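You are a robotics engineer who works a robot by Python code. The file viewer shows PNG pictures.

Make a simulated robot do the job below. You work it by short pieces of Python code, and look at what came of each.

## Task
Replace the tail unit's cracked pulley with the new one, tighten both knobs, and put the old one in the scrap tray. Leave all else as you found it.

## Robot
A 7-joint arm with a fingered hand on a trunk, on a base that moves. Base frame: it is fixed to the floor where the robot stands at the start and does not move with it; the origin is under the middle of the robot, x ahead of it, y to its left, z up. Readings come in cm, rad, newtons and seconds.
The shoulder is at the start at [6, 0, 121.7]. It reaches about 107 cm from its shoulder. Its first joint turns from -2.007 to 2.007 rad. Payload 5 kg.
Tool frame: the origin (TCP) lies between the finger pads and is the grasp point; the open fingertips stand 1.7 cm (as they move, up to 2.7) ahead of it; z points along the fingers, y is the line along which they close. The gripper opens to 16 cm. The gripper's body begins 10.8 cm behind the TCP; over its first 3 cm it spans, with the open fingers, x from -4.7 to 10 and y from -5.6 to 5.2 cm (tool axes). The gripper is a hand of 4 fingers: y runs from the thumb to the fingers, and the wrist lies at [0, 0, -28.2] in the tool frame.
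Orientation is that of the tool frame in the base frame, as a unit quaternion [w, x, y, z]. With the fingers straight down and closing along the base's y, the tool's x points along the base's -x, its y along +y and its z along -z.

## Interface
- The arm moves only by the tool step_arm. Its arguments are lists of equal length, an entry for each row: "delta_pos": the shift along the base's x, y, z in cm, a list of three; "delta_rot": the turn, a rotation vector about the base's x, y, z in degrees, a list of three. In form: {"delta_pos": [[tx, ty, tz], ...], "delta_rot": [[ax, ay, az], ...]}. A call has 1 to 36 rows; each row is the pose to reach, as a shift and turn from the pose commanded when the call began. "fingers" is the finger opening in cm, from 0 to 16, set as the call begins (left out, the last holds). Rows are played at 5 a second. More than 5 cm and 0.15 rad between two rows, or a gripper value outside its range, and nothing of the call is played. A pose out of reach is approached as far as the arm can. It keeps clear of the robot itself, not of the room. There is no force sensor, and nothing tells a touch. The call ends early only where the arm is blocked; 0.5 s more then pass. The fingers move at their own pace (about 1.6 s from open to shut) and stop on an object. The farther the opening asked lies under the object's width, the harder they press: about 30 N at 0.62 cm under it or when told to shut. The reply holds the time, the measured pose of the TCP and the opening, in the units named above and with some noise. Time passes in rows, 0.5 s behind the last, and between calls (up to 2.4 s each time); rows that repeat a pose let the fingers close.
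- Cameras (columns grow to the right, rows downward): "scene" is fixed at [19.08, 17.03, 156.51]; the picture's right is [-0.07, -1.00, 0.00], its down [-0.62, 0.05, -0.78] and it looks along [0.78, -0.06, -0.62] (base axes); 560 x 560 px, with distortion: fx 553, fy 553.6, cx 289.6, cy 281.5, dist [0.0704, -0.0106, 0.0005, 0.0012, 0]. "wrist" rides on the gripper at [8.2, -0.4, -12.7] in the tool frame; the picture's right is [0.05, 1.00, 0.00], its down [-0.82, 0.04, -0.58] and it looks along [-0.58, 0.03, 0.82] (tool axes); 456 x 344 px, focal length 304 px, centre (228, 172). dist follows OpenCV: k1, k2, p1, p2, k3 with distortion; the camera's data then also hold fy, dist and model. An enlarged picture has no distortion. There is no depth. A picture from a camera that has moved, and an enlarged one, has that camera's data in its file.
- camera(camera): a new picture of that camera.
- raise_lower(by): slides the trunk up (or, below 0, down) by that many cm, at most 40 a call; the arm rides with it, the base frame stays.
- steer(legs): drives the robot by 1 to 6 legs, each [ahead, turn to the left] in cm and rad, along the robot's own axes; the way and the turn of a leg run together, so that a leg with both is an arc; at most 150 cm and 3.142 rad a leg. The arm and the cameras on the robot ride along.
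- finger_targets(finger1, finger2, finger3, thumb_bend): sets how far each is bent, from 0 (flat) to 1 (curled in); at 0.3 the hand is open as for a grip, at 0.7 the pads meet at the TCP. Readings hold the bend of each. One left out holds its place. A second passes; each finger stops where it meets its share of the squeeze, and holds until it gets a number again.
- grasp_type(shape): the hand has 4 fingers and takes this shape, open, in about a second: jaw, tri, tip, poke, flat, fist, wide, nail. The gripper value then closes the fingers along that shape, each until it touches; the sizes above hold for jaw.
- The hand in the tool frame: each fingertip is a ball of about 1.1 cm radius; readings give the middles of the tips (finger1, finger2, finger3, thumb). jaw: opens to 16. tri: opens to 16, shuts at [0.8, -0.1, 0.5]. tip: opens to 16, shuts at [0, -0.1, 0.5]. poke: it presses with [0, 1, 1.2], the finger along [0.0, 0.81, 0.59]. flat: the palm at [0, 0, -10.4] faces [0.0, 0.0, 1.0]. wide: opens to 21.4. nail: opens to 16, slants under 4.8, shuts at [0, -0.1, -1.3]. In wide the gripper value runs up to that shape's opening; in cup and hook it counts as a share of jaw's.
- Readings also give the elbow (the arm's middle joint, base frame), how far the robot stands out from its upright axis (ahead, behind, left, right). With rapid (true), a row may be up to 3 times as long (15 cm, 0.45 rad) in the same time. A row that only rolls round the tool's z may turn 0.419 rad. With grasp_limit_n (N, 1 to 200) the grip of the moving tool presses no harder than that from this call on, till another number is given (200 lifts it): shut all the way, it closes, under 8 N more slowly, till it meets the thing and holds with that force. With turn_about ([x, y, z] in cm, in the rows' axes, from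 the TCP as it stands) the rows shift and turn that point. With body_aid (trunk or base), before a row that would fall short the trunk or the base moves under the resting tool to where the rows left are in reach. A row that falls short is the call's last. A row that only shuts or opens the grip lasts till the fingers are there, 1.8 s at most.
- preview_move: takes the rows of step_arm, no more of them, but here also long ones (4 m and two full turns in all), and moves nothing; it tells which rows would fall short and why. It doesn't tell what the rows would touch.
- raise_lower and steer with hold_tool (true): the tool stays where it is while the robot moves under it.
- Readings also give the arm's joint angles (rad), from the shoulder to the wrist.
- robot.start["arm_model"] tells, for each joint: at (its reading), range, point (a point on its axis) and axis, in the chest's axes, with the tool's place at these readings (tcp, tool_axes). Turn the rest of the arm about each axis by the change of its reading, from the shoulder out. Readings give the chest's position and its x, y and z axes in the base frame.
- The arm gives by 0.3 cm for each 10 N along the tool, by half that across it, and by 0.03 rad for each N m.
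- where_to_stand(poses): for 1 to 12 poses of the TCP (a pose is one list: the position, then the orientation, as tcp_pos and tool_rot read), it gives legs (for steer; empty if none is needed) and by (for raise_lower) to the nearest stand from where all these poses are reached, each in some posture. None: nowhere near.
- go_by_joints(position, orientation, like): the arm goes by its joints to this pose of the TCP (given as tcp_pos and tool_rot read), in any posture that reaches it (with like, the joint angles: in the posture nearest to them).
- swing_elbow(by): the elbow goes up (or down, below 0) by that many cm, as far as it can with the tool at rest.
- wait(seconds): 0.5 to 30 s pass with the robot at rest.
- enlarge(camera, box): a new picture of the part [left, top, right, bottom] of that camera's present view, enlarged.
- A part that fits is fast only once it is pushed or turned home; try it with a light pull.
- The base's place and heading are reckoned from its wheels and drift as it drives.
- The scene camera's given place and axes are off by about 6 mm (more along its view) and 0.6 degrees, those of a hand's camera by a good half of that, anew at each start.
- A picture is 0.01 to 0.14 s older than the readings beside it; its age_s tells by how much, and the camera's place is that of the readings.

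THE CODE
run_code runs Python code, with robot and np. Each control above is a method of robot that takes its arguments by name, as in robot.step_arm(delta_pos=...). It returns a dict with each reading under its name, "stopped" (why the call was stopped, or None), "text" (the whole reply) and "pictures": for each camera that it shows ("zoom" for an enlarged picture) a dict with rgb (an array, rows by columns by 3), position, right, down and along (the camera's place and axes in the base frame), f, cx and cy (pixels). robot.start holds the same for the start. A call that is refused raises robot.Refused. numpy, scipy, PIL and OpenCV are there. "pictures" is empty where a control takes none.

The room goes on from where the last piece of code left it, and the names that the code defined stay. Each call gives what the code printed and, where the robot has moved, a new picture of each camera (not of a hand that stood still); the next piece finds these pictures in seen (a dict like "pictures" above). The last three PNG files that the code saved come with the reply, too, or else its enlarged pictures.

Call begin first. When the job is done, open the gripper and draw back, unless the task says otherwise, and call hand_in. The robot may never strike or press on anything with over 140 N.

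Request:
begin()

```text
The code runs in /workdir/runs/start0.
t: 0.0
tcp_pos: [38.75, -33.66, 116.37]
tool_rot: [0.0, 0.0, 1.0, 0.0]
opening: 16.01
shape: jaw
bend: [0.3, 0.3, 0.3, 0.3]
fingertips: [[3.02, 9.03, 0.68], [0.04, 8.94, 0.68], [-2.98, 9.03, 0.61], [0.02, -9.16, 0.37]]
joint angles: [1.497, 0.229, 0.789, 1.881, -0.546, 1.302, -2.573]
elbow: [9.48, -11.54, 158.52]
trunk travel left (down, up): [-82.6, 16.4]
robot x, y, heading: [-0.4, 0.29, -0.002]
stands out: [45.5, 30.2, 34.5, 44.6]
chest position: [-0.01, 0.01, 121.59]
chest axes: [[1.0, 0.0, 0.0], [0.0, 1.0, 0.0], [0.0, 0.0, 1.0]]
at 0 s; pictures: scene, wrist
```

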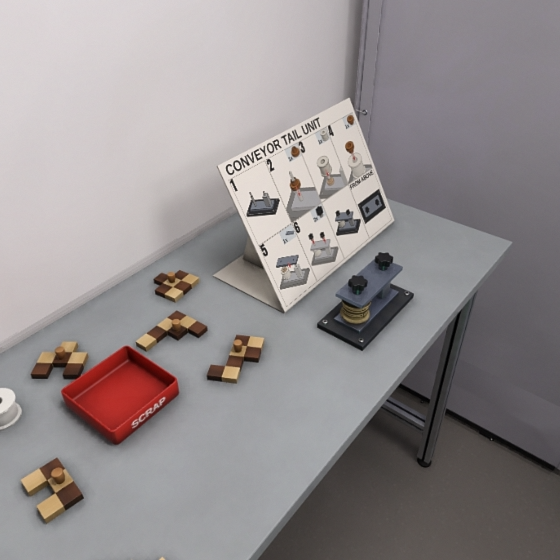

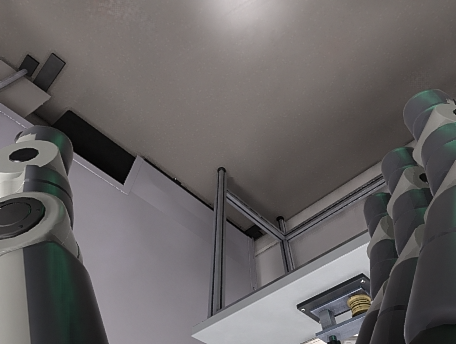

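```python
print(robot.start.keys())
print(robot.start['arm_model'])
from PIL import Image
def sv(p,name):
    Image.fromarray(np.asarray(p['rgb']).astype('uint8')).save(name)
r=robot.enlarge(camera='scene',box=[210,90,410,320]); sv(r['pictures']['zoom'],'a.png')
print({k:v for k,v in r['pictures']['zoom'].items() if k!='rgb'}, r['pictures']['zoom']['rgb'].shape)
r=robot.enlarge(camera='scene',box=[310,240,420,350]); sv(r['pictures']['zoom'],'b.png')
r=robot.enlarge(camera='scene',box=[0,320,200,520]); sv(r['pictures']['zoom'],'c.png')
```

```text
dict_keys(['stopped', 'text', 't', 'tcp_pos', 'tool_rot', 'opening', 'shape', 'bend', 'fingertips', 'joint angles', 'elbow', 'trunk travel left (down, up)', 'robot x, y, heading', 'stands out', 'chest position', 'chest axes', 'pictures', 'arm_model'])
{'at': [1.49679, 0.22881, 0.78941, 1.88059, -0.54576, 1.30219, -2.57244], 'range': [[-1.95477, 1.95477], [-0.31416, 2.70526], [-2.56563, 2.56563], [0.03491, 2.56563], [-2.86234, 2.86234], [-2.86234, 2.86234], [-3.00197, 3.00197]], 'point': [[6.0, 0.01, -9.99], [6.0, 0.01, 0.01], [6.19, -2.62, 11.31], [9.65, -11.24, 37.06], [19.65, -19.55, 34.88], [38.83, -33.78, 22.88], [38.83, -33.79, 15.88]], 'axis': [[0.0, 0.0, -1.0], [0.9973, 0.074, 0.0], [0.0168, -0.2261, 0.974], [0.6511, 0.7417, 0.161], [0.7175, -0.5325, -0.449], [0.7296, 0.466, -0.5005], [-0.0002, -0.0005, -1.0]], 'slides': [False, False, False, False, False, False, False], 'tcp': [38.83, -33.8, -5.29], 'tool_axes': [[-1.0, 0.0006, 0.0002], [0.0006, 1.0, -0.0005], [-0.0002, -0.0005, -1.0]]}
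{'position': array([ 19.08,  17.03, 156.51]), 'right': array([-0.0743, -0.9972,  0.    ]), 'down': array([-0.6183,  0.0461, -0.7846]), 'along': array([ 0.7824, -0.0583, -0.62  ]), 'f': 1357.0, 'cx': 230.3, 'cy': 465.6, 'age_s': 0.048} (560, 560, 3)
at 0 s; pictures: a.png, b.png, c.png
```

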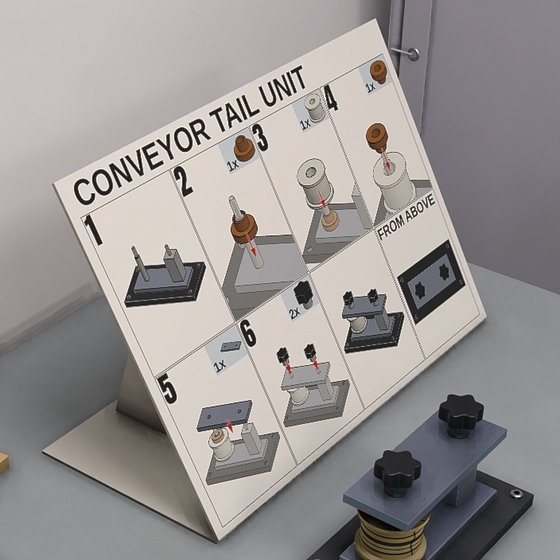

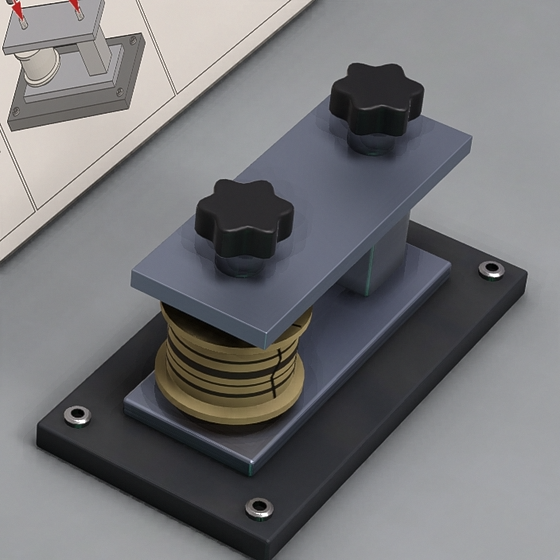

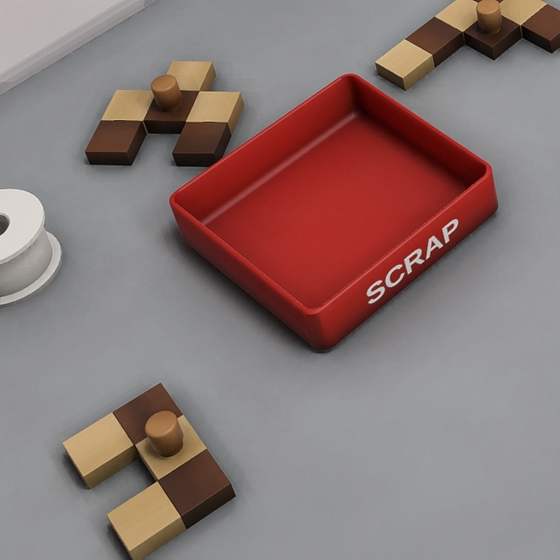

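```python
r=robot.enlarge(camera='scene',box=[235,135,325,225]); sv(r['pictures']['zoom'],'a.png')
r=robot.enlarge(camera='scene',box=[300,105,390,195]); sv(r['pictures']['zoom'],'b.png')
r=robot.enlarge(camera='scene',box=[262,185,392,305]); sv(r['pictures']['zoom'],'c.png')
```

```text
at 0 s; pictures: a.png, b.png, c.png
```

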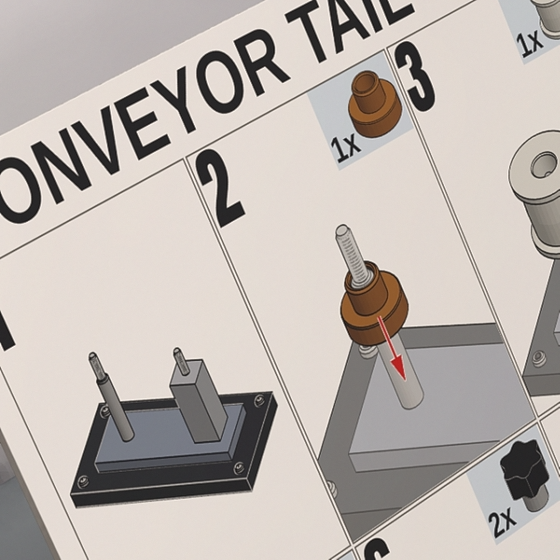

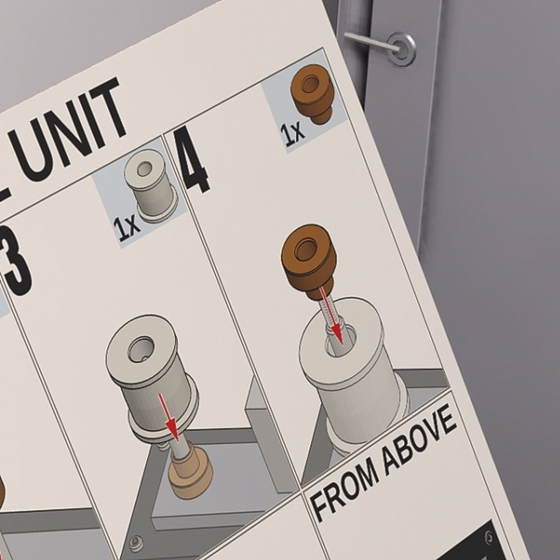

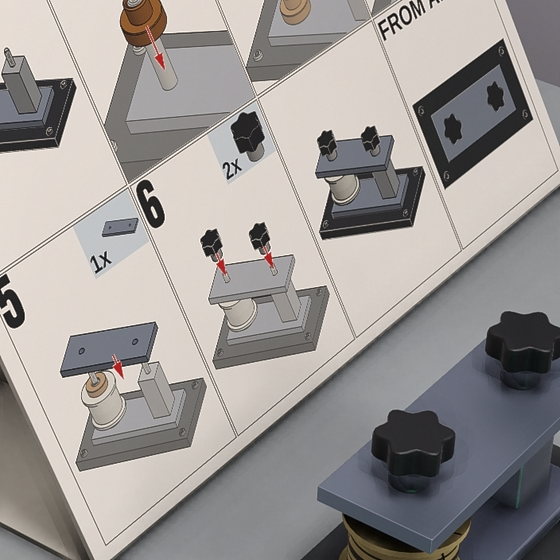

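```python
import cv2, time
from scipy.spatial.transform import Rotation as Rot
print({k:v for k,v in robot.start['pictures']['scene'].items() if k!='rgb'})
print({k:v for k,v in robot.start['pictures']['wrist'].items() if k!='rgb'})
def Kd(p):
    K=np.array([[p['f'],0,p['cx']],[0,p.get('fy',p['f']),p['cy']],[0,0,1.]])
    d=np.array(p.get('dist',[0,0,0,0,0]),float)
    return K,d
def Rc(p): return np.array([p['right'],p['down'],p['along']],float).T
def ray(p,u,v):
    K,d=Kd(p)
    x=cv2.undistortPoints(np.array([[[u,v]]],float),K,d)[0,0]
    r=Rc(p)@np.array([x[0],x[1],1.]); return np.array(p['position'],float), r/np.linalg.norm(r)
def onz(p,u,v,z):
    o,r=ray(p,u,v); return o+r*(z-o[2])/r[2]
def proj(p,X):
    K,d=Kd(p); X=np.atleast_2d(np.array(X,float))
    c=(X-np.array(p['position']))@Rc(p)
    return cv2.projectPoints(c,np.zeros(3),np.zeros(3),K,d)[0][:,0]
def tri(obs):
    A=np.zeros((3,3));b=np.zeros(3);rs=[]
    for p,u,v in obs:
        o,r=ray(p,u,v);M=np.eye(3)-np.outer(r,r);A+=M;b+=M@o;rs.append((o,M))
    X=np.linalg.solve(A,b)
    return X,[round(float(np.linalg.norm(M@(X-o))),2) for o,M in rs]
S0=robot.start['pictures']['scene']
for n,(u,v) in dict(corner=(512,242),edge=(257,559),unit=(365,318),tray=(120,400),pul=(2,415)).items(): print(n,onz(S0,u,v,76).round(1))
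r=robot.steer(legs=[[0,0.84]])
print(r['text'])
```

```text
{'position': array([ 19.08,  17.03, 156.51]), 'right': array([-0.0743, -0.9972,  0.    ]), 'down': array([-0.6183,  0.0461, -0.7846]), 'along': array([ 0.7824, -0.0583, -0.62  ]), 'f': 553.0, 'cx': 289.6, 'cy': 281.5, 'fy': 553.6, 'dist': array([ 0.0704, -0.0106,  0.0005,  0.0012,  0.    ]), 'model': 'radial', 'age_s': 0.048}
{'position': array([ 30.49, -34.21, 129.21]), 'right': array([-5.130e-02,  9.987e-01,  1.000e-04]), 'down': array([0.8157, 0.0419, 0.5769]), 'along': array([ 0.5761,  0.0297, -0.8168]), 'f': 304.0, 'cx': 228.0, 'cy': 172.0, 'age_s': 0.034}
corner [132.7 -48.2  76. ]
edge [57.6 18.8 76. ]
unit [106.8  -5.9  76. ]
tray [88.1 43.1 76. ]
pul [86.5 63.1 76. ]
t: 3.0
tcp_pos: [51.13, 6.31, 116.37]
tool_rot: [0.0, -0.407, 0.914, 0.0]
opening: 16.01
shape: jaw
bend: [0.3, 0.3, 0.3, 0.3]
fingertips: [[3.04, 9.01, 0.61], [0.05, 8.93, 0.57], [-2.95, 8.95, 0.61], [0.02, -9.16, 0.37]]
joint angles: [1.496, 0.229, 0.789, 1.881, -0.545, 1.302, -2.573]
elbow: [14.93, -0.23, 158.89]
trunk travel left (down, up): [-82.6, 16.4]
robot x, y, heading: [0.1, 0.49, 0.837]
stands out: [45.5, 30.2, 34.5, 44.6]
chest position: [-0.0, 0.01, 121.59]
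chest axes: [[0.6682, 0.744, 0.0], [-0.744, 0.6682, 0.0001], [0.0001, -0.0001, 1.0]]
at 3 s; pictures: scene, wrist
```

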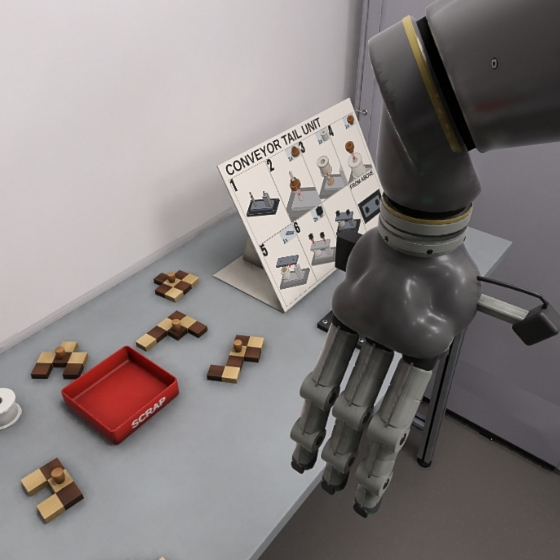

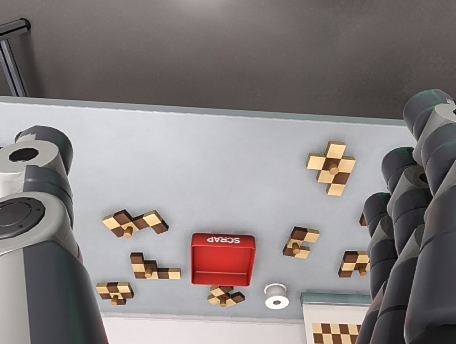

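```python
W1=seen['wrist']
print({k:v for k,v in seen['scene'].items() if k!='rgb'})
r=robot.enlarge(camera='wrist',box=[180,215,310,325]); Z1=r['pictures']['zoom']; sv(Z1,'a.png')
r=robot.enlarge(camera='scene',box=[0,320,200,520]); Z2=r['pictures']['zoom']; sv(Z2,'b.png')
print(Z1['rgb'].shape)
```

```text
{'position': array([ 19.08,  17.03, 156.51]), 'right': array([-0.0743, -0.9972,  0.    ]), 'down': array([-0.6183,  0.0461, -0.7846]), 'along': array([ 0.7824, -0.0583, -0.62  ]), 'f': 553.0, 'cx': 289.6, 'cy': 281.5, 'fy': 553.6, 'dist': array([ 0.0704, -0.0106,  0.0005,  0.0012,  0.    ]), 'model': 'radial', 'age_s': 0.047}
(344, 456, 3)
at 3 s; pictures: a.png, b.png
```

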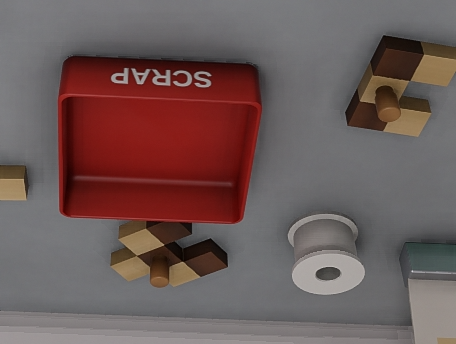

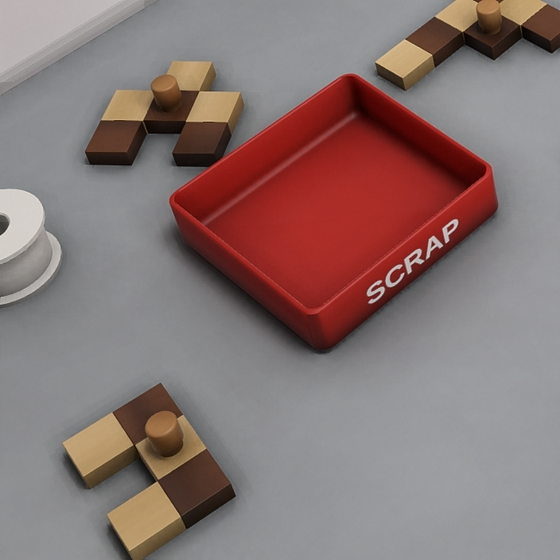

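```python
for n,a,b in [('trS',(260,101),(315,313)),('trP',(60,95),(493,168)),('bP',(61,215),(350,74)),('bS',(241,222),(170,200)),('kU',(389,112),(163,424)),('kb',(160,277),(165,84)),('pul',(328,274),(-5,228)),('Ucorner',(384,36),(235,497))]:
    X,e=tri([(Z1,*a),(Z2,*b)]);print(n,X.round(1),e)
print(onz(W1,10,97,76),onz(W1,400,119,76))
```

```text
trS [70.5 38.6 89.8] [0.04, 0.04]
trP [79.5 30.3 90. ] [0.04, 0.04]
bP [88.1 39.6 89.6] [0.01, 0.01]
bS [78.9 47.9 89.6] [0.01, 0.01]
kU [65.1 45.1 89.2] [0.06, 0.06]
kb [88.6 50.7 88.8] [0.17, 0.17]
pul [77.6 56.9 89.7] [0.06, 0.06]
Ucorner [62.8 41.8 86.3] [0.17, 0.17]
[89.86109692 -8.94807911 76.        ] [36.27669644 40.12684819 76.        ]
at 3 s; pictures: none, as the robot has not moved
```

```python
ZT=86
a=onz(S0,512,242,ZT);b=onz(S0,257,559,ZT);c=onz(W1,10,97,ZT);d=onz(W1,400,119,ZT)
print(a,b,c,d)
e_=(b-a)/np.linalg.norm(b-a); n_=np.array([e_[1],-e_[0],0]); print(e_,n_,np.arctan2(n_[1],n_[0]))
def tf(X): return np.array([X@n_,X@e_,X[2]]).round(1)
for n,(u,v,z) in dict(corner=(512,242,86),edge=(257,559,86),u1=(362,351,86),u2=(413,299,86),u3=(317,327,86),card1=(285,312,86),card2=(395,220,86),tray=(120,400,86),pul=(0,398,89.7),p1=(235,358,87),p2=(172,328,87),leg=(424,463,0)).items(): print(n,tf(onz(S0,u,v,z)))
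print(tf(c),tf(d))
```

```text
[118.55065642 -40.11846253  86.        ] [52.84728728 18.60649715 86.        ] [81.59650555 -7.26923761 86.        ] [38.08814878 32.5776101  86.        ]
[-0.74559233  0.66640234  0.        ] [0.66640234 0.74559233 0.        ] 0.841423239837751
corner [  49.1 -115.1   86. ]
edge [ 49.1 -27.   86. ]
u1 [ 57.5 -65.7  86. ]
u2 [ 57.1 -84.   86. ]
u3 [ 67.4 -65.9  86. ]
card1 [ 74.7 -65.6  86. ]
card2 [  74.2 -107.7   86. ]
tray [ 82.7 -32.7  86. ]
pul [ 94.4 -20.6  89.7]
p1 [ 73.5 -50.1  87. ]
p2 [ 87.7 -48.7  87. ]
leg [  55.  -111.9    0. ]
[ 49.  -65.7  86. ] [49.7 -6.7 86. ]
at 3 s; pictures: none, as the robot has not moved
```

```python
TH=np.arctan2(n_[1],n_[0])
def P(n,e,z): return n*n_+e*e_+np.array([0,0,z])
def Rdown(yaw):  # yaw in rad, base frame: direction in which camera looks (=-tool x)
    return Rot.from_euler('z',yaw)*Rot.from_quat([0,1,0,0])
def q_of(R):
    x,y,z,w=R.as_quat(); return [w,x,y,z]
def R_of(q): return Rot.from_quat([q[1],q[2],q[3],q[0]])
poses=[list(P(94.4,-20.6,88))+q_of(Rdown(TH)),list(P(62.4,-79,95))+q_of(Rdown(TH)),list(P(82.7,-32.7,90))+q_of(Rdown(TH))]
print(robot.where_to_stand(poses=poses)['text'])
print(robot.where_to_stand(poses=poses[:1])['text'])
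for s in ['tri','tip','nail','jaw']:
    r=robot.grasp_type(shape=s); print(s,r['fingertips'],r['bend'])
    for o in [8,4,2]:
        r=robot.step_arm(delta_pos=[[0,0,0]]*5,delta_rot=[[0,0,0]]*5,fingers=o); print(o,r['opening'],r['fingertips'],r['bend'])
        if o==4: 
            sv(r['pictures']['scene'],s+'.png')
```

```text
legs: [[0.0, -0.644], [37.5, 0.0], [0.0, 0.644]]
by: 0.0
legs: [[30.0, 0.0]]
by: 0.0
tri [[3.04, 9.01, 0.61], [0.05, 8.93, 0.57], [-3.07, 12.31, -1.39], [0.03, -9.35, 0.41]] [0.3, 0.3, 0.03, 0.27]
8 7.89 [[3.01, 4.97, 0.57], [-0.02, 4.95, 0.68], [-3.01, 12.35, -1.29], [0.02, -5.34, 0.36]] [0.5, 0.5, 0.02, 0.5]
4 3.95 [[2.99, 3.01, 0.53], [0.01, 2.94, 0.62], [-3.02, 12.5, -1.5], [0.05, -3.33, 0.33]] [0.6, 0.6, 0.01, 0.6]
Traceback (most recent call last):
  File "code7", line 16, in <module>
    sv(r['pictures']['scene'],s+'.png')
       ~~~~~~~~~~~~~^^^^^^^^^
KeyError: 'scene'
at 9 s; pictures: scene, wrist
```

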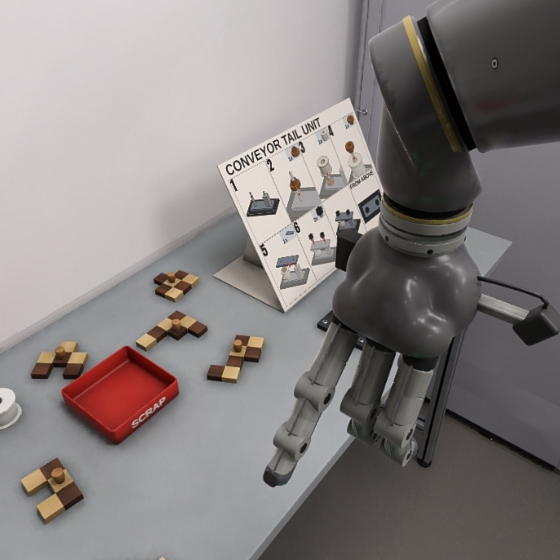

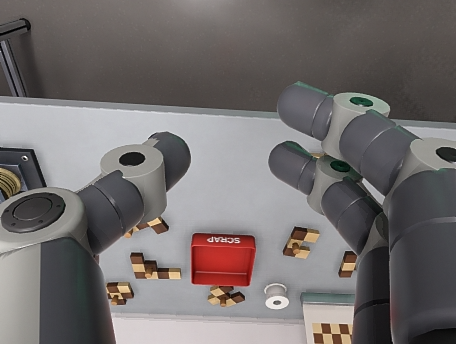

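```python
def cam(c): return robot.camera(camera=c)['pictures'][c]
def zoom(c,box): return robot.enlarge(camera=c,box=[int(round(b)) for b in box])['pictures']['zoom']
def grip(o,n=6,lim=None):
    k={} if lim is None else dict(grasp_limit_n=lim)
    return robot.step_arm(delta_pos=[[0,0,0]]*n,delta_rot=[[0,0,0]]*n,fingers=o,**k)
ims=[]
for s in ['jaw','nail','tip']:
    r=robot.grasp_type(shape=s); print(s,r['fingertips'],r['bend'])
    for o in [6,4,2.5]:
        r=grip(o); print(o,r['opening'],r['fingertips'],r['bend'])
    w=cam('wrist')['rgb']; z=cv2.resize(np.asarray(zoom('scene',[250,300,480,530])['rgb']),(344,344))
    sv({'rgb':np.hstack([w,z])},s+'.png')
```

```text
jaw [[3.0, 8.73, 0.69], [0.09, 8.67, 0.72], [-2.97, 9.22, 0.58], [0.04, -9.03, 0.6]] [0.32, 0.32, 0.29, 0.32]
6 5.98 [[3.02, 4.05, 0.54], [-0.08, 3.99, 0.64], [-2.97, 4.03, 0.7], [0.01, -4.24, 0.48]] [0.55, 0.55, 0.55, 0.55]
4 3.97 [[3.02, 3.03, 0.64], [-0.01, 3.06, 0.68], [-3.04, 3.08, 0.77], [-0.01, -3.34, 0.43]] [0.6, 0.6, 0.6, 0.6]
2.5 2.45 [[3.03, 2.48, 0.73], [-0.04, 2.39, 0.73], [-2.99, 2.29, 0.61], [0.0, -2.43, 0.35]] [0.63, 0.63, 0.64, 0.64]
nail [[2.97, 11.97, -1.01], [-0.04, 8.91, 0.72], [-3.03, 11.61, -0.81], [-0.03, -9.04, 0.47]] [0.05, 0.31, 0.09, 0.31]
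6 6.02 [[3.04, 12.48, -1.47], [0.01, 4.03, -0.17], [-2.95, 11.82, -0.93], [0.03, -4.31, -0.59]] [0.01, 0.57, 0.06, 0.42]
4 3.88 [[3.04, 12.48, -1.47], [0.01, 2.99, -1.21], [-3.05, 12.5, -1.45], [-0.05, -3.33, -1.39]] [0.01, 0.65, 0.02, 0.5]
2.5 2.45 [[2.9, 12.27, -1.29], [0.04, 2.26, -1.15], [-2.99, 12.39, -1.44], [0.01, -2.53, -1.36]] [0.02, 0.69, 0.02, 0.54]
tip [[3.05, 12.17, -1.37], [0.02, 8.84, 0.72], [-2.99, 12.39, -1.44], [-0.11, -8.9, 0.51]] [0.02, 0.31, 0.02, 0.32]
6 6.11 [[2.95, 12.46, -1.53], [0.0, 3.95, 0.61], [-3.0, 12.51, -1.5], [-0.07, -4.29, 0.36]] [0.01, 0.55, 0.0, 0.54]
4 3.93 [[2.95, 12.46, -1.53], [0.09, 3.01, 0.68], [-3.0, 12.51, -1.5], [0.05, -3.22, 0.43]] [0.02, 0.6, 0.01, 0.6]
2.5 2.38 [[2.95, 12.46, -1.53], [-0.01, 2.4, 0.58], [-2.98, 12.37, -1.54], [-0.04, -2.53, 0.45]] [0.01, 0.64, 0.02, 0.64]
at 34 s; pictures: scene, wrist, jaw.png, nail.png, tip.png
```

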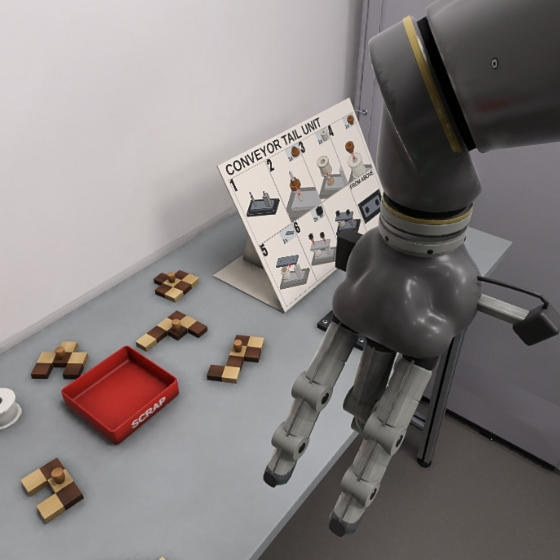

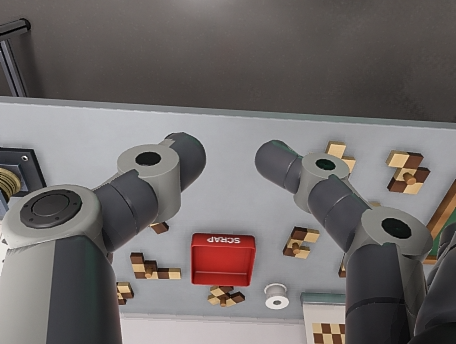

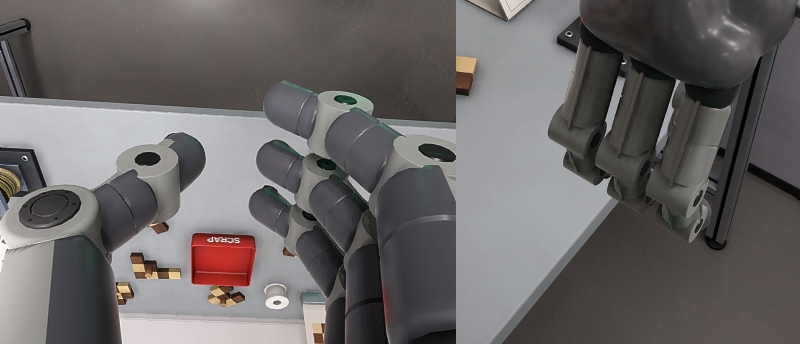

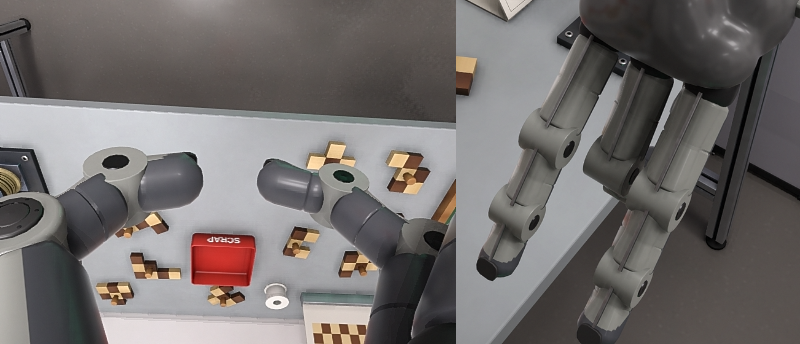

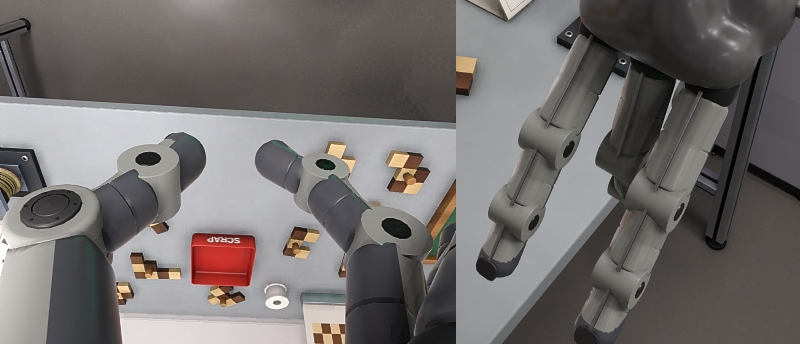

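```python
r=robot.steer(legs=[[0,-1.571],[45,0],[0,1.575],[10,0]])
print(r['text'])
print(tf(np.array(r['robot x, y, heading'][:2]+[0])))
```

```text
t: 45.4
tcp_pos: [91.16, -14.68, 116.39]
tool_rot: [0.001, -0.418, 0.908, 0.001]
opening: 2.38
shape: tip
bend: [0.01, 0.64, 0.02, 0.64]
fingertips: [[2.95, 12.46, -1.53], [-0.01, 2.4, 0.58], [-2.98, 12.37, -1.54], [-0.04, -2.53, 0.45]]
joint angles: [1.494, 0.229, 0.785, 1.88, -0.545, 1.302, -2.573]
elbow: [54.91, -21.88, 158.69]
trunk travel left (down, up): [-82.6, 16.4]
robot x, y, heading: [39.96, -22.14, 0.867]
stands out: [45.4, 30.2, 34.5, 41.7]
chest position: [40.2, -22.1, 121.61]
chest axes: [[0.6488, 0.761, 0.0004], [-0.761, 0.6488, 0.0], [-0.0002, -0.0003, 1.0]]
[ 10.1 -44.5   0. ]
at 45 s; pictures: scene, wrist
```

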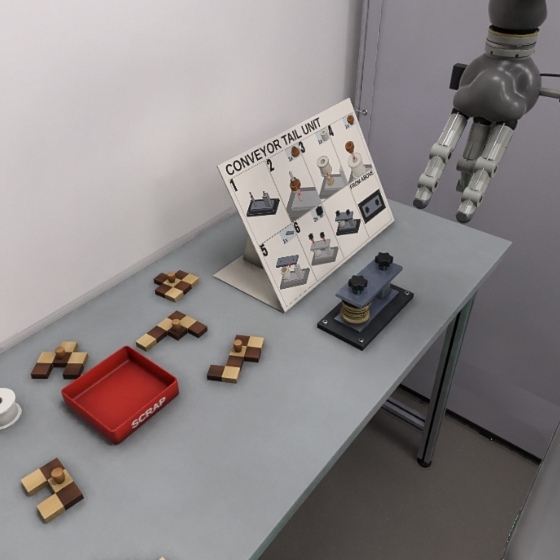

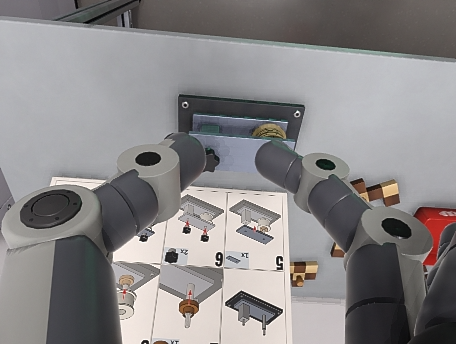

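```python
r=grip(12)
def up(p): return {'rgb':np.asarray(p['rgb'])[::-1,::-1]}
z=zoom('wrist',[60,180,300,344]); sv(up(z),'a.png')
r=robot.steer(legs=[[7,0]])
print(r['text'])
print(tf(np.array(r['robot x, y, heading'][:2]+[0])))
z=zoom('wrist',[60,130,300,310]); sv(up(z),'b.png')
```

```text
t: 52.6
tcp_pos: [95.7, -9.43, 116.43]
tool_rot: [-0.001, -0.418, 0.908, 0.0]
opening: 11.51
shape: tip
bend: [0.01, 0.4, 0.02, 0.42]
fingertips: [[2.95, 12.46, -1.53], [-0.01, 6.98, 0.63], [-2.98, 12.37, -1.54], [0.02, -7.17, 0.42]]
joint angles: [1.494, 0.229, 0.785, 1.88, -0.546, 1.304, -2.573]
elbow: [59.55, -16.69, 158.83]
trunk travel left (down, up): [-82.6, 16.4]
robot x, y, heading: [44.5, -16.96, 0.862]
stands out: [45.3, 30.2, 34.5, 43.6]
chest position: [44.71, -16.75, 121.57]
chest axes: [[0.6502, 0.7598, 0.001], [-0.7598, 0.6502, 0.0], [-0.0006, -0.0008, 1.0]]
[ 17.  -44.5   0. ]
at 53 s; pictures: scene, wrist, a.png, b.png
```

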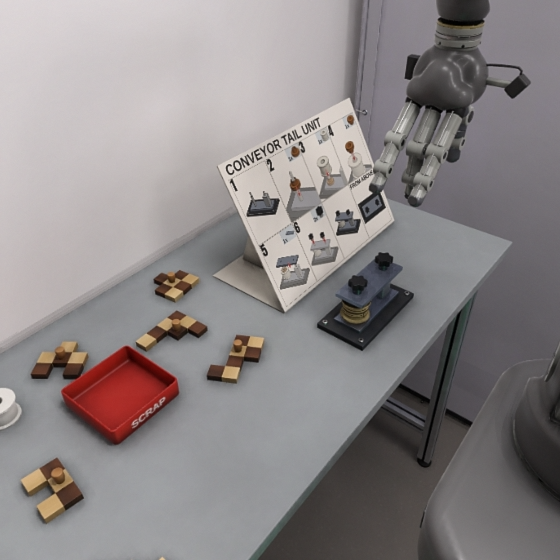

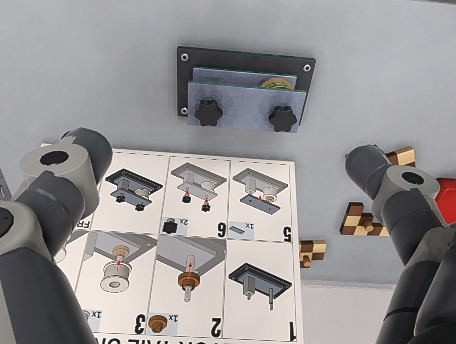

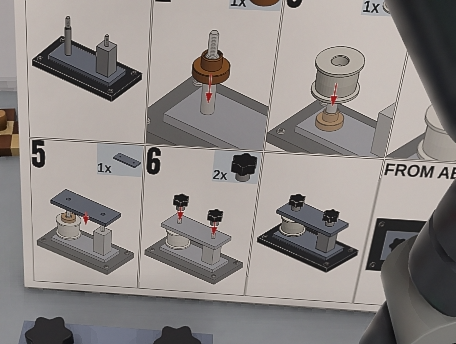

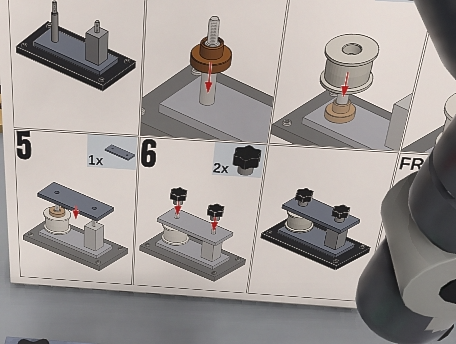

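```python
L={}
def rd():
    r=robot.camera(camera='wrist'); L['r']=r; return r
r=rd(); print(r.keys())
def cur(r=None):
    r=r or L['r']; return np.array(r['tcp_pos'],float),R_of(r['tool_rot'])
def yaw_of(R):
    x=R.apply([-1,0,0]); return np.arctan2(x[1],x[0])
def rows(dp,dr,**k):
    r=robot.step_arm(delta_pos=[list(map(float,p)) for p in dp],delta_rot=[list(map(float,a)) for a in dr],**k); L['r']=r
    if r['stopped']: print('STOPPED',r['stopped'])
    return r
def rel(dp=(0,0,0),rv=(0,0,0),v=2.5,w=0.12,hold=0,**k):
    dp=np.array(dp,float); rv=np.array(rv,float)
    N=max(1,int(np.ceil(max(np.linalg.norm(dp)/v,np.linalg.norm(rv)/w))))
    m=int(np.ceil(max(N/30,np.linalg.norm(rv)/2.9))); m=max(m,1); n=int(np.ceil(N/m))
    for j in range(m):
        s=list(np.arange(1,n+1)/n/m)+[1/m]*(hold if j==m-1 else 0)
        r=rows([dp*t for t in s],[np.degrees(rv*t) for t in s],**k)
        if r['stopped']: break
    return r
def goto(p,R=None,**k):
    p0,R0=cur(); rv=np.zeros(3) if R is None else (R*R0.inv()).as_rotvec()
    return rel(np.array(p,float)-p0,rv,**k)
def grip(o,n=6,lim=None):
    k={} if lim is None else dict(grasp_limit_n=lim)
    return rows([[0,0,0]]*n,[[0,0,0]]*n,fingers=o,**k)
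def T(X): return np.array([X@n_,X@e_,X[2]])
def st(r=None):
    r=r or L['r']; p,R=cur(r)
    print('t',r['t'],'nez',T(p).round(2),'yaw-TH',round(np.degrees((yaw_of(R)-TH+np.pi)%(2*np.pi)-np.pi),1),'zax',T(R.apply([0,0,1])).round(3),'open',r['opening'],'q',r['joint angles'],'elb',tf(np.array(r['elbow'])))
np.set_printoptions(suppress=True,linewidth=160)
st()
goto(P(60,-75,108),Rdown(TH),hold=2); st()
Wa=cam('wrist')
Za=zoom('wrist',[110,20,350,200]); sv(up(Za),'a.png')
```

```text
dict_keys(['stopped', 'text', 'taken', 'pictures'])
Traceback (most recent call last):
  File "code11", line 34, in <module>
    st()
    ~~^^
  File "code11", line 31, in st
    r=r or L['r']; p,R=cur(r)
                       ~~~^^^
  File "code11", line 7, in cur
    r=r or L['r']; return np.array(r['tcp_pos'],float),R_of(r['tool_rot'])
                                   ~^^^^^^^^^^^
KeyError: 'tcp_pos'
at 53 s; pictures: none, as the robot has not moved
```

```python
def rd(s=0.5):
    r=robot.wait(seconds=s); L['r']=r; return r
rd(); st()
goto(P(60,-75,108),Rdown(TH),hold=2); st()
Wa=cam('wrist')
Za=zoom('wrist',[110,20,350,200]); sv(up(Za),'a.png')
```

```text
t 53.1 nez [ 56.96 -77.51 116.32] yaw-TH 1.2 zax [-0.002  0.001 -1.   ] open 11.51 q [1.494, 0.229, 0.787, 1.88, -0.545, 1.302, -2.573] elb [ 27.2 -55.8 158.7]
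t 54.5 nez [ 59.93 -75.02 108.16] yaw-TH -0.1 zax [ 0.    -0.004 -1.   ] open 11.51 q [1.349, 0.36, 0.744, 1.969, -0.6, 1.08, -2.292] elb [ 29.7 -59.7 157. ]
at 54 s; pictures: scene, wrist, a.png
```

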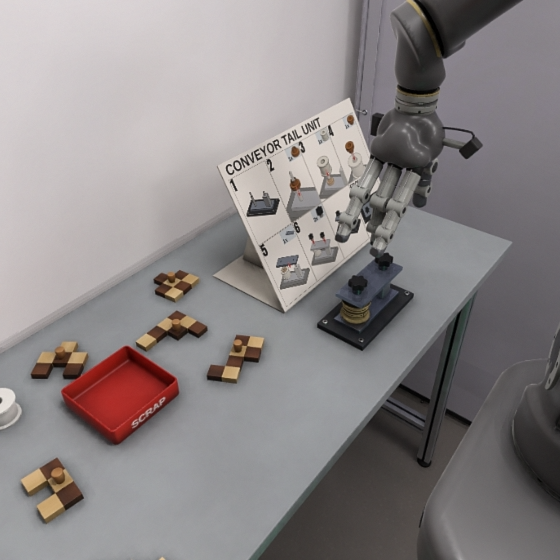

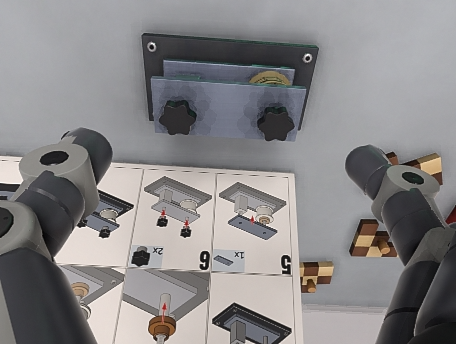

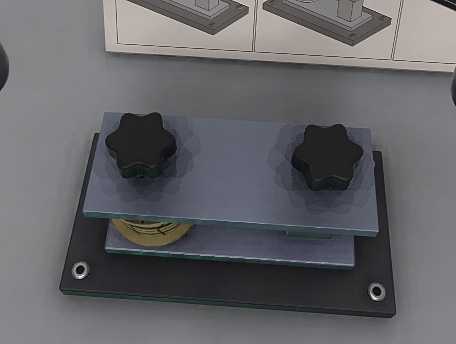

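```python
goto(P(62,-68,110),Rdown(TH-0.7),hold=3); st()
Wb=cam('wrist')
Zb=zoom('wrist',[110,0,350,180]); sv(up(Zb),'a.png')
print({k:v for k,v in Zb.items() if k!='rgb'})
for i in range(4):
    r=rd(); z=cam('wrist'); print(r['tcp_pos'],r['tool_rot'],z['position'],z['along'],z['right'])
```

```text
t 56.3 nez [ 61.95 -68.1  109.92] yaw-TH -40.2 zax [ 0.001 -0.001 -1.   ] open 11.51 q [1.168, 0.246, 0.668, 2.025, -0.485, 1.086, -1.541] elb [ 30.8 -54.8 158.7]
{'position': array([ 83.79,  -0.67, 122.6 ]), 'right': array([-0.1913,  0.9815, -0.0005]), 'down': array([0.7997, 0.1561, 0.5797]), 'along': array([ 0.5692,  0.1105, -0.8148]), 'f': 577.7, 'cx': 224.2, 'cy': 326.8, 'age_s': 0.04}
[92.07, 0.81, 109.92] [0.001, -0.071, 0.998, 0.0] [ 83.79  -0.69 122.6 ] [ 0.569   0.1113 -0.8148] [-0.1924  0.9813 -0.0002]
[92.07, 0.81, 109.92] [0.001, -0.071, 0.998, 0.0] [ 83.8   -0.69 122.6 ] [ 0.5689  0.1113 -0.8148] [-0.1924  0.9813 -0.0003]
[92.07, 0.81, 109.92] [0.001, -0.071, 0.998, 0.0] [ 83.8   -0.69 122.6 ] [ 0.569   0.1113 -0.8148] [-0.1925  0.9813 -0.0003]
[92.07, 0.81, 109.92] [0.001, -0.071, 0.998, 0.0] [ 83.79  -0.69 122.6 ] [ 0.569   0.1113 -0.8148] [-0.1925  0.9813 -0.0003]
at 58 s; pictures: scene, wrist, a.png
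```

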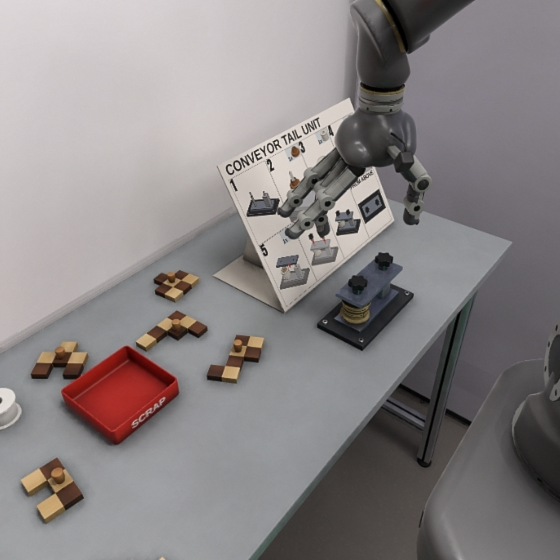

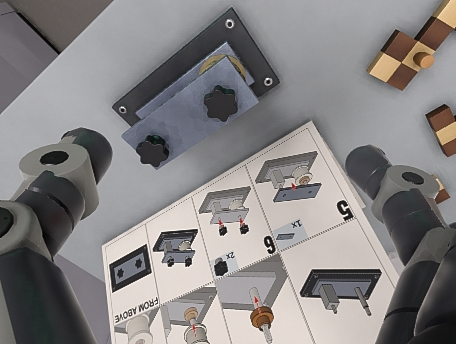

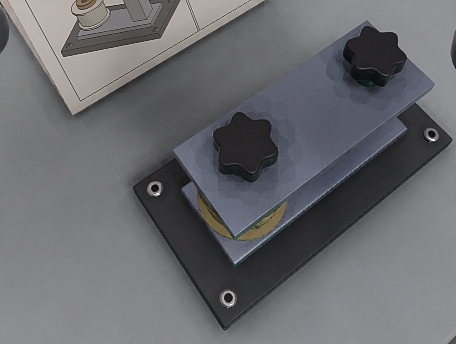

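```python
def U(u,v): return 455-u,343-v
FL,e1=tri([(Za,*U(80,269)),(Zb,*U(228,297))]); FR,e2=tri([(Za,*U(377,291)),(Zb,*U(431,134))])
KA,e3=tri([(Za,*U(140,140)),(Zb,*U(244,142))]); KB,e4=tri([(Za,*U(328,152)),(Zb,*U(376,52))])
BL=onz(Zb,*U(155,188),FL[2]); BR=FR+BL-FL
for n,X in dict(FL=FL,FR=FR,BL=BL,BR=BR,KA=KA,KB=KB).items(): print(n,T(X).round(2))
print(e1,e2,e3,e4)
def zat(c,p,X,half=38):
    u,v=proj(p,X)[0]
    H,W=np.asarray(p['rgb']).shape[:2]; hv=half*H/W
    u=np.clip(u,half,W-half); v=np.clip(v,hv,H-hv)
    return zoom(c,[u-half,v-hv,u+half,v+hv])
W=cam('wrist')
zs=[zat('wrist',W,X) for X in (FL,FR,BL)]
sv({'rgb':np.hstack([z['rgb'] for z in zs])},'a.png')
for z in zs: print(z['f'],z['cx'],z['cy'],z['position'])
print(T(onz(Zb,*U(73,114),86)))
```

```text
FL [ 60.12 -66.39  87.14]
FR [ 59.95 -83.16  86.74]
BL [ 67.83 -66.51  87.14]
BR [ 67.66 -83.28  86.74]
KA [ 63.97 -70.31  95.98]
KB [ 63.81 -79.23  95.97]
[0.04, 0.04] [0.0, 0.0] [0.03, 0.03] [0.03, 0.03]
1824.3 222.0 1032.0 [ 83.79  -0.69 122.6 ]
1803.3 850.8 539.7 [ 83.79  -0.69 122.6 ]
1824.3 -12.0 715.0 [ 83.79  -0.69 122.6 ]
[ 76.05595198 -64.91595331  86.        ]
at 58 s; pictures: a.png
```

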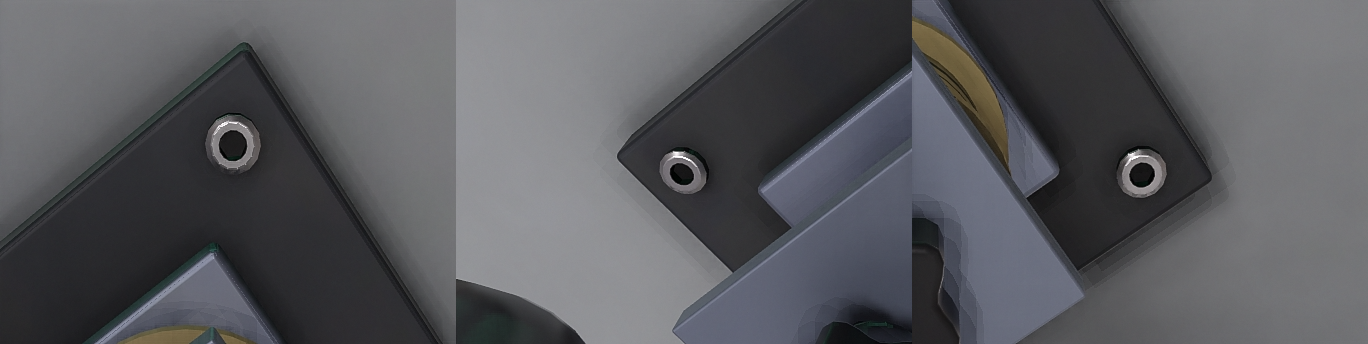

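```python
from scipy import ndimage as ndi
def find_screw(z,X,tol=70):
    g=cv2.cvtColor(np.asarray(z['rgb']).astype('uint8'),cv2.COLOR_RGB2GRAY).astype(float)
    u,v=proj(z,X)[0]; d=np.linalg.norm(X-z['position']); s=z['f']/d
    best=None
    for th in (60,75,50,90):
        lab,n=ndi.label(g<th)
        for i,sl in enumerate(ndi.find_objects(lab)):
            m=lab[sl]==i+1; A=m.sum()
            if not (0.05*s*s<A<0.3*s*s): continue
            m=ndi.binary_fill_holes(m)
            yy,xx=np.nonzero(m); cx=xx.mean()+sl[1].start; cy=yy.mean()+sl[0].start
            C=np.cov(xx,yy); ell=4*np.pi*np.sqrt(max(np.linalg.det(C),1e-9))
            if m.sum()/ell<0.96 or np.hypot(cx-u,cy-v)>tol: continue
            dd=np.hypot(cx-u,cy-v)
            if best is None or dd<best[0]: best=(dd,cx,cy)
        if best: return best[1:]
    return None
SC=[FL,FR,BL,BR]
OBS=[];VIEWS=[]
def meta(p): return {k:v for k,v in p.items() if k!='rgb'}
def collect():
    r=rd(); W=cam('wrist'); k=len(VIEWS); VIEWS.append((W,r)); got=[]
    for i,X in enumerate(SC):
        u,v=proj(W,X)[0]
        if not(8<u<448 and 8<v<336): continue
        z=zat('wrist',W,X); f=find_screw(z,X)
        if f: OBS.append((k,i,meta(z),f[0],f[1])); got.append((i,(np.array(f)-proj(z,X)[0]).round(0).tolist()))
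    print(k,got)
def ypose(yawdeg,back,z,tx=0,ty=0,side=0):
    y=np.radians(yawdeg); R=Rdown(TH+y)*Rot.from_euler('xy',[tx,ty],degrees=True)
    return P(63.9-back*np.cos(y)-side*np.sin(y),-74.8-back*np.sin(y)+side*np.cos(y),z),R
collect()
for a in [(25,4,106),(0,3,103),(-45,4,106),(-90,5,107),(-135,4,107),(-180,3,107),(-225,4,107),(-265,5,107)]:
    goto(*ypose(*a),hold=2); collect()
st()
```

```text
0 [(0, [2.0, 2.0]), (1, [-0.0, 2.0]), (2, [2.0, 1.0])]
1 [(0, [5.0, -1.0]), (1, [9.0, 2.0]), (3, [7.0, 7.0])]
2 [(0, [-6.0, -1.0]), (1, [-4.0, 2.0]), (2, [-4.0, -3.0])]
3 [(1, [-4.0, 11.0]), (2, [-7.0, 11.0])]
4 [(0, [9.0, 13.0]), (1, [3.0, 12.0]), (2, [8.0, 12.0]), (3, [6.0, 12.0])]
5 [(0, [15.0, 14.0]), (3, [8.0, 15.0])]
6 [(0, [60.0, -6.0]), (1, [9.0, -13.0]), (2, [22.0, 10.0]), (3, [16.0, 20.0])]
7 [(1, [20.0, 12.0]), (2, [16.0, -3.0])]
8 [(1, [24.0, 11.0]), (2, [15.0, -2.0]), (3, [20.0, 11.0])]
t 77.9 nez [ 64.4  -79.87 106.9 ] yaw-TH 95.3 zax [-0.001  0.002 -1.   ] open 11.51 q [0.604, 0.443, -0.162, 1.758, -0.213, 1.108, 1.969] elb [ 39.8 -55.8 154.9]
at 78 s; pictures: scene, wrist, 122_zoom.png, 123_zoom.png, 124_zoom.png
```

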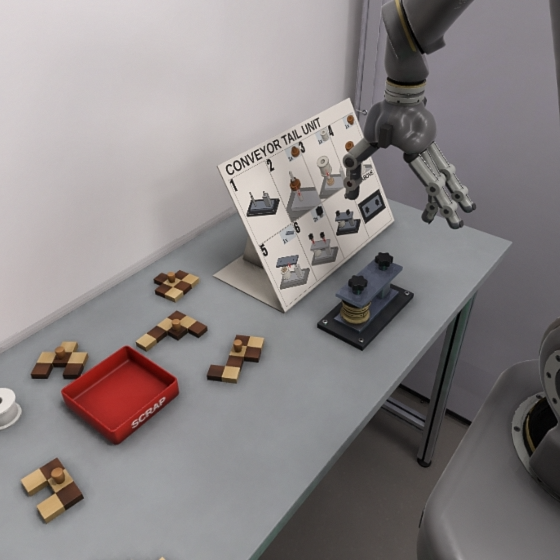

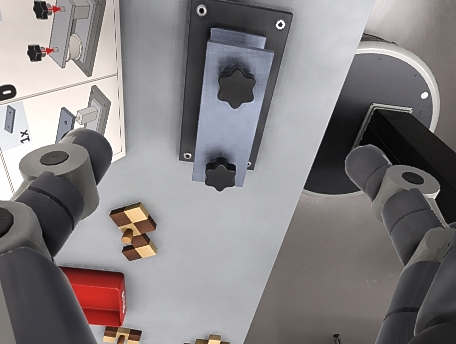

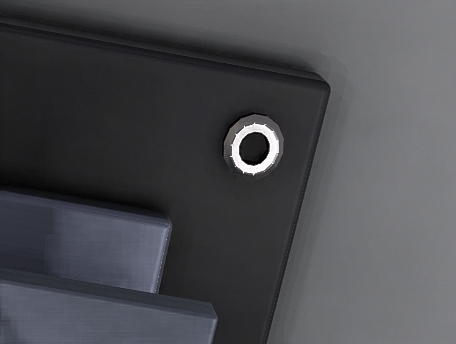

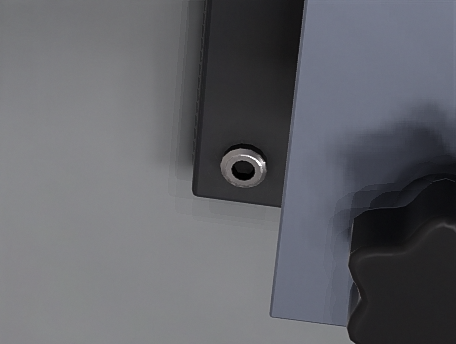

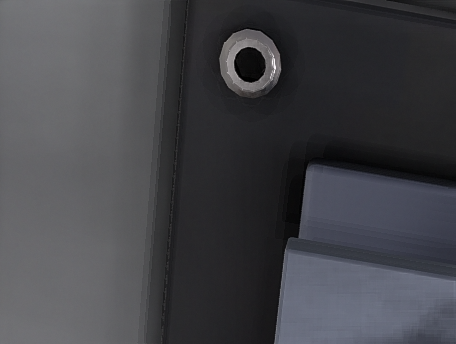

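```python
for a in [(-265,12,103,0,25),(-265,-4,107,0,-22),(-180,3,109,0,0),(-90,4,109,0,0),(-90,13,103,0,25),(-90,-4,107,0,-22),(0,3,108,0,0),(0,3,108,22,0,-6),(0,3,108,-22,0,6),(0,-3,106,0,-15),(0,12,103,0,22)]:
    p,R=ypose(*a)
    print(T(R.apply([0,0,1])).round(2))
```

```text
[ 0.04 -0.42 -0.91]
[-0.03  0.37 -0.93]
[ 0.  0. -1.]
[ 0.  0. -1.]
[-0.    0.42 -0.91]
[ 0.   -0.37 -0.93]
[ 0.  0. -1.]
[-0.   -0.37 -0.93]
[ 0.    0.37 -0.93]
[ 0.26 -0.   -0.97]
[-0.37  0.   -0.93]
at 78 s; pictures: none, as the robot has not moved
```

```python
for a in [(-265,12,104,0,-25),(-265,-3,107,0,22),(-180,3,109,0,0),(-90,4,109,0,0),(-90,13,104,0,-25),(-90,-3,107,0,22),(0,3,109,0,0),(0,3,108,20,0,6),(0,3,108,-20,0,-6),(0,-1,106,0,15),(0,12,104,0,-22)]:
    goto(*ypose(*a),hold=2); collect()
st()
from scipy.optimize import least_squares
def fix(p,c):
    q=dict(p); R=Rc(p); R2=R@Rot.from_rotvec(c[3:6]).as_matrix()
    q['position']=np.array(p['position'])+R@c[:3]; q['right'],q['down'],q['along']=R2.T
    return q
def res(x):
    c=x[:6]; X=x[6:18].reshape(4,3); out=[]
    for k,i,z,u,v in OBS:
        q=fix(z,c); d=(X[i]-q['position'])@q['along']
        out+=list((proj(q,X[i])[0]-[u,v])*d/z['f'])
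    return np.array(out)
x0=np.r_[np.zeros(6),np.array(SC).ravel()]
s=least_squares(res,x0,loss='soft_l1',f_scale=0.03)
print(s.x[:3].round(3),np.degrees(s.x[3:6]).round(3)); print([T(X).round(2) for X in s.x[6:].reshape(4,3)])
rr=res(s.x).reshape(-1,2)
for o,r_ in zip(OBS,rr): print(o[0],o[1],r_.round(3),end=' | ')
```

```text
9 [(1, [19.0, -1.0]), (2, [6.0, -12.0])]
10 [(0, [14.0, 3.0]), (1, [22.0, 6.0]), (2, [14.0, 3.0]), (3, [17.0, 6.0])]
11 [(0, [63.0, -30.0]), (1, [2.0, -40.0]), (2, [22.0, 0.0]), (3, [17.0, 9.0])]
12 [(1, [7.0, 16.0]), (3, [9.0, 15.0])]
13 [(0, [14.0, -1.0]), (1, [8.0, 7.0]), (2, [13.0, -2.0])]
14 [(0, [7.0, 33.0]), (1, [4.0, 22.0]), (2, [5.0, 33.0]), (3, [6.0, 21.0])]
15 [(0, [-0.0, 7.0]), (1, [1.0, 9.0]), (2, [-18.0, -43.0])]
16 [(0, [7.0, 4.0]), (1, [5.0, 5.0]), (2, [7.0, 3.0])]
17 [(0, [-11.0, -2.0]), (1, [-9.0, -1.0]), (3, [-6.0, 4.0])]
18 [(0, [2.0, 6.0]), (1, [8.0, 3.0])]
19 [(0, [0.0, -2.0]), (1, [-2.0, 10.0])]
t 106.6 nez [ 52.02 -74.8  104.05] yaw-TH -0.1 zax [ 0.366  0.004 -0.931] open 11.52 q [1.927, 0.211, 0.927, 2.374, 0.204, 0.536, -3.005] elb [ 22.6 -55.2 159. ]
[-0.13  -0.565  0.518] [-0.28  -0.135  0.175]
[array([ 60.13, -66.6 ,  86.54]), array([ 59.86, -83.18,  86.55]), array([ 67.82, -66.74,  86.55]), array([ 67.51, -83.3 ,  86.6 ])]
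0 0 [-0.044  0.126] | 0 1 [-0.011  0.139] | 0 2 [-0.06   0.105] | 1 0 [-0.071 -0.059] | 1 1 [-0.06  -0.013] | 1 3 [-0.044 -0.03 ] | 2 0 [0.078 0.041] | 2 1 [0.071 0.058] | 2 2 [0.056 0.057] | 3 1 [ 0.085 -0.009] | 3 2 [ 0.113 -0.038] | 4 0 [0.014 0.069] | 4 1 [0.019 0.013] | 4 2 [-0.016  0.08 ] | 4 3 [-0.04   0.022] | 5 0 [ 0.057 -0.014] | 5 3 [0.037 0.024] | 6 0 [-0.767  0.187] | 6 1 [0.107 0.51 ] | 6 2 [ 0.018 -0.07 ] | 6 3 [ 0.01  -0.062] | 7 1 [ 0.007 -0.041] | 7 2 [0.039 0.003] | 8 1 [-0.076 -0.099] | 8 2 [-0.076 -0.11 ] | 8 3 [-0.053 -0.079] | 9 1 [0.054 0.023] | 9 2 [ 0.071 -0.035] | 10 0 [-0.049 -0.026] | 10 1 [-0.084  0.025] | 10 2 [-0.015 -0.018] | 10 3 [-0.028  0.04 ] | 11 0 [-0.865  0.668] | 11 1 [0.25  1.064] | 11 2 [-0.008  0.083] | 11 3 [-0.018  0.102] | 12 1 [-0.078 -0.096] | 12 3 [-0.109 -0.089] | 13 0 [-0.059  0.   ] | 13 1 [-0.106  0.01 ] | 13 2 [-0.048  0.004] | 14 0 [ 0.034 -0.056] | 14 1 [ 0.003 -0.058] | 14 2 [ 0.034 -0.081] | 14 3 [-0.018 -0.042] | 15 0 [-0.015 -0.143] | 15 1 [ 0.002 -0.114] | 15 2 [0.357 0.841] | 16 0 [ 0.081 -0.058] | 16 1 [ 0.028 -0.082] | 16 2 [ 0.058 -0.075] | 17 0 [0.014 0.048] | 17 1 [0.084 0.09 ] | 17 3 [0.105 0.055] | 18 0 [-0.071  0.064] | 18 1 [-0.098  0.072] | 19 0 [ 0.026 -0.161] | 19 1 [ 0.043 -0.116] |
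at 107 s; pictures: scene, wrist, 197_zoom.png, 198_zoom.png, 199_zoom.png
```

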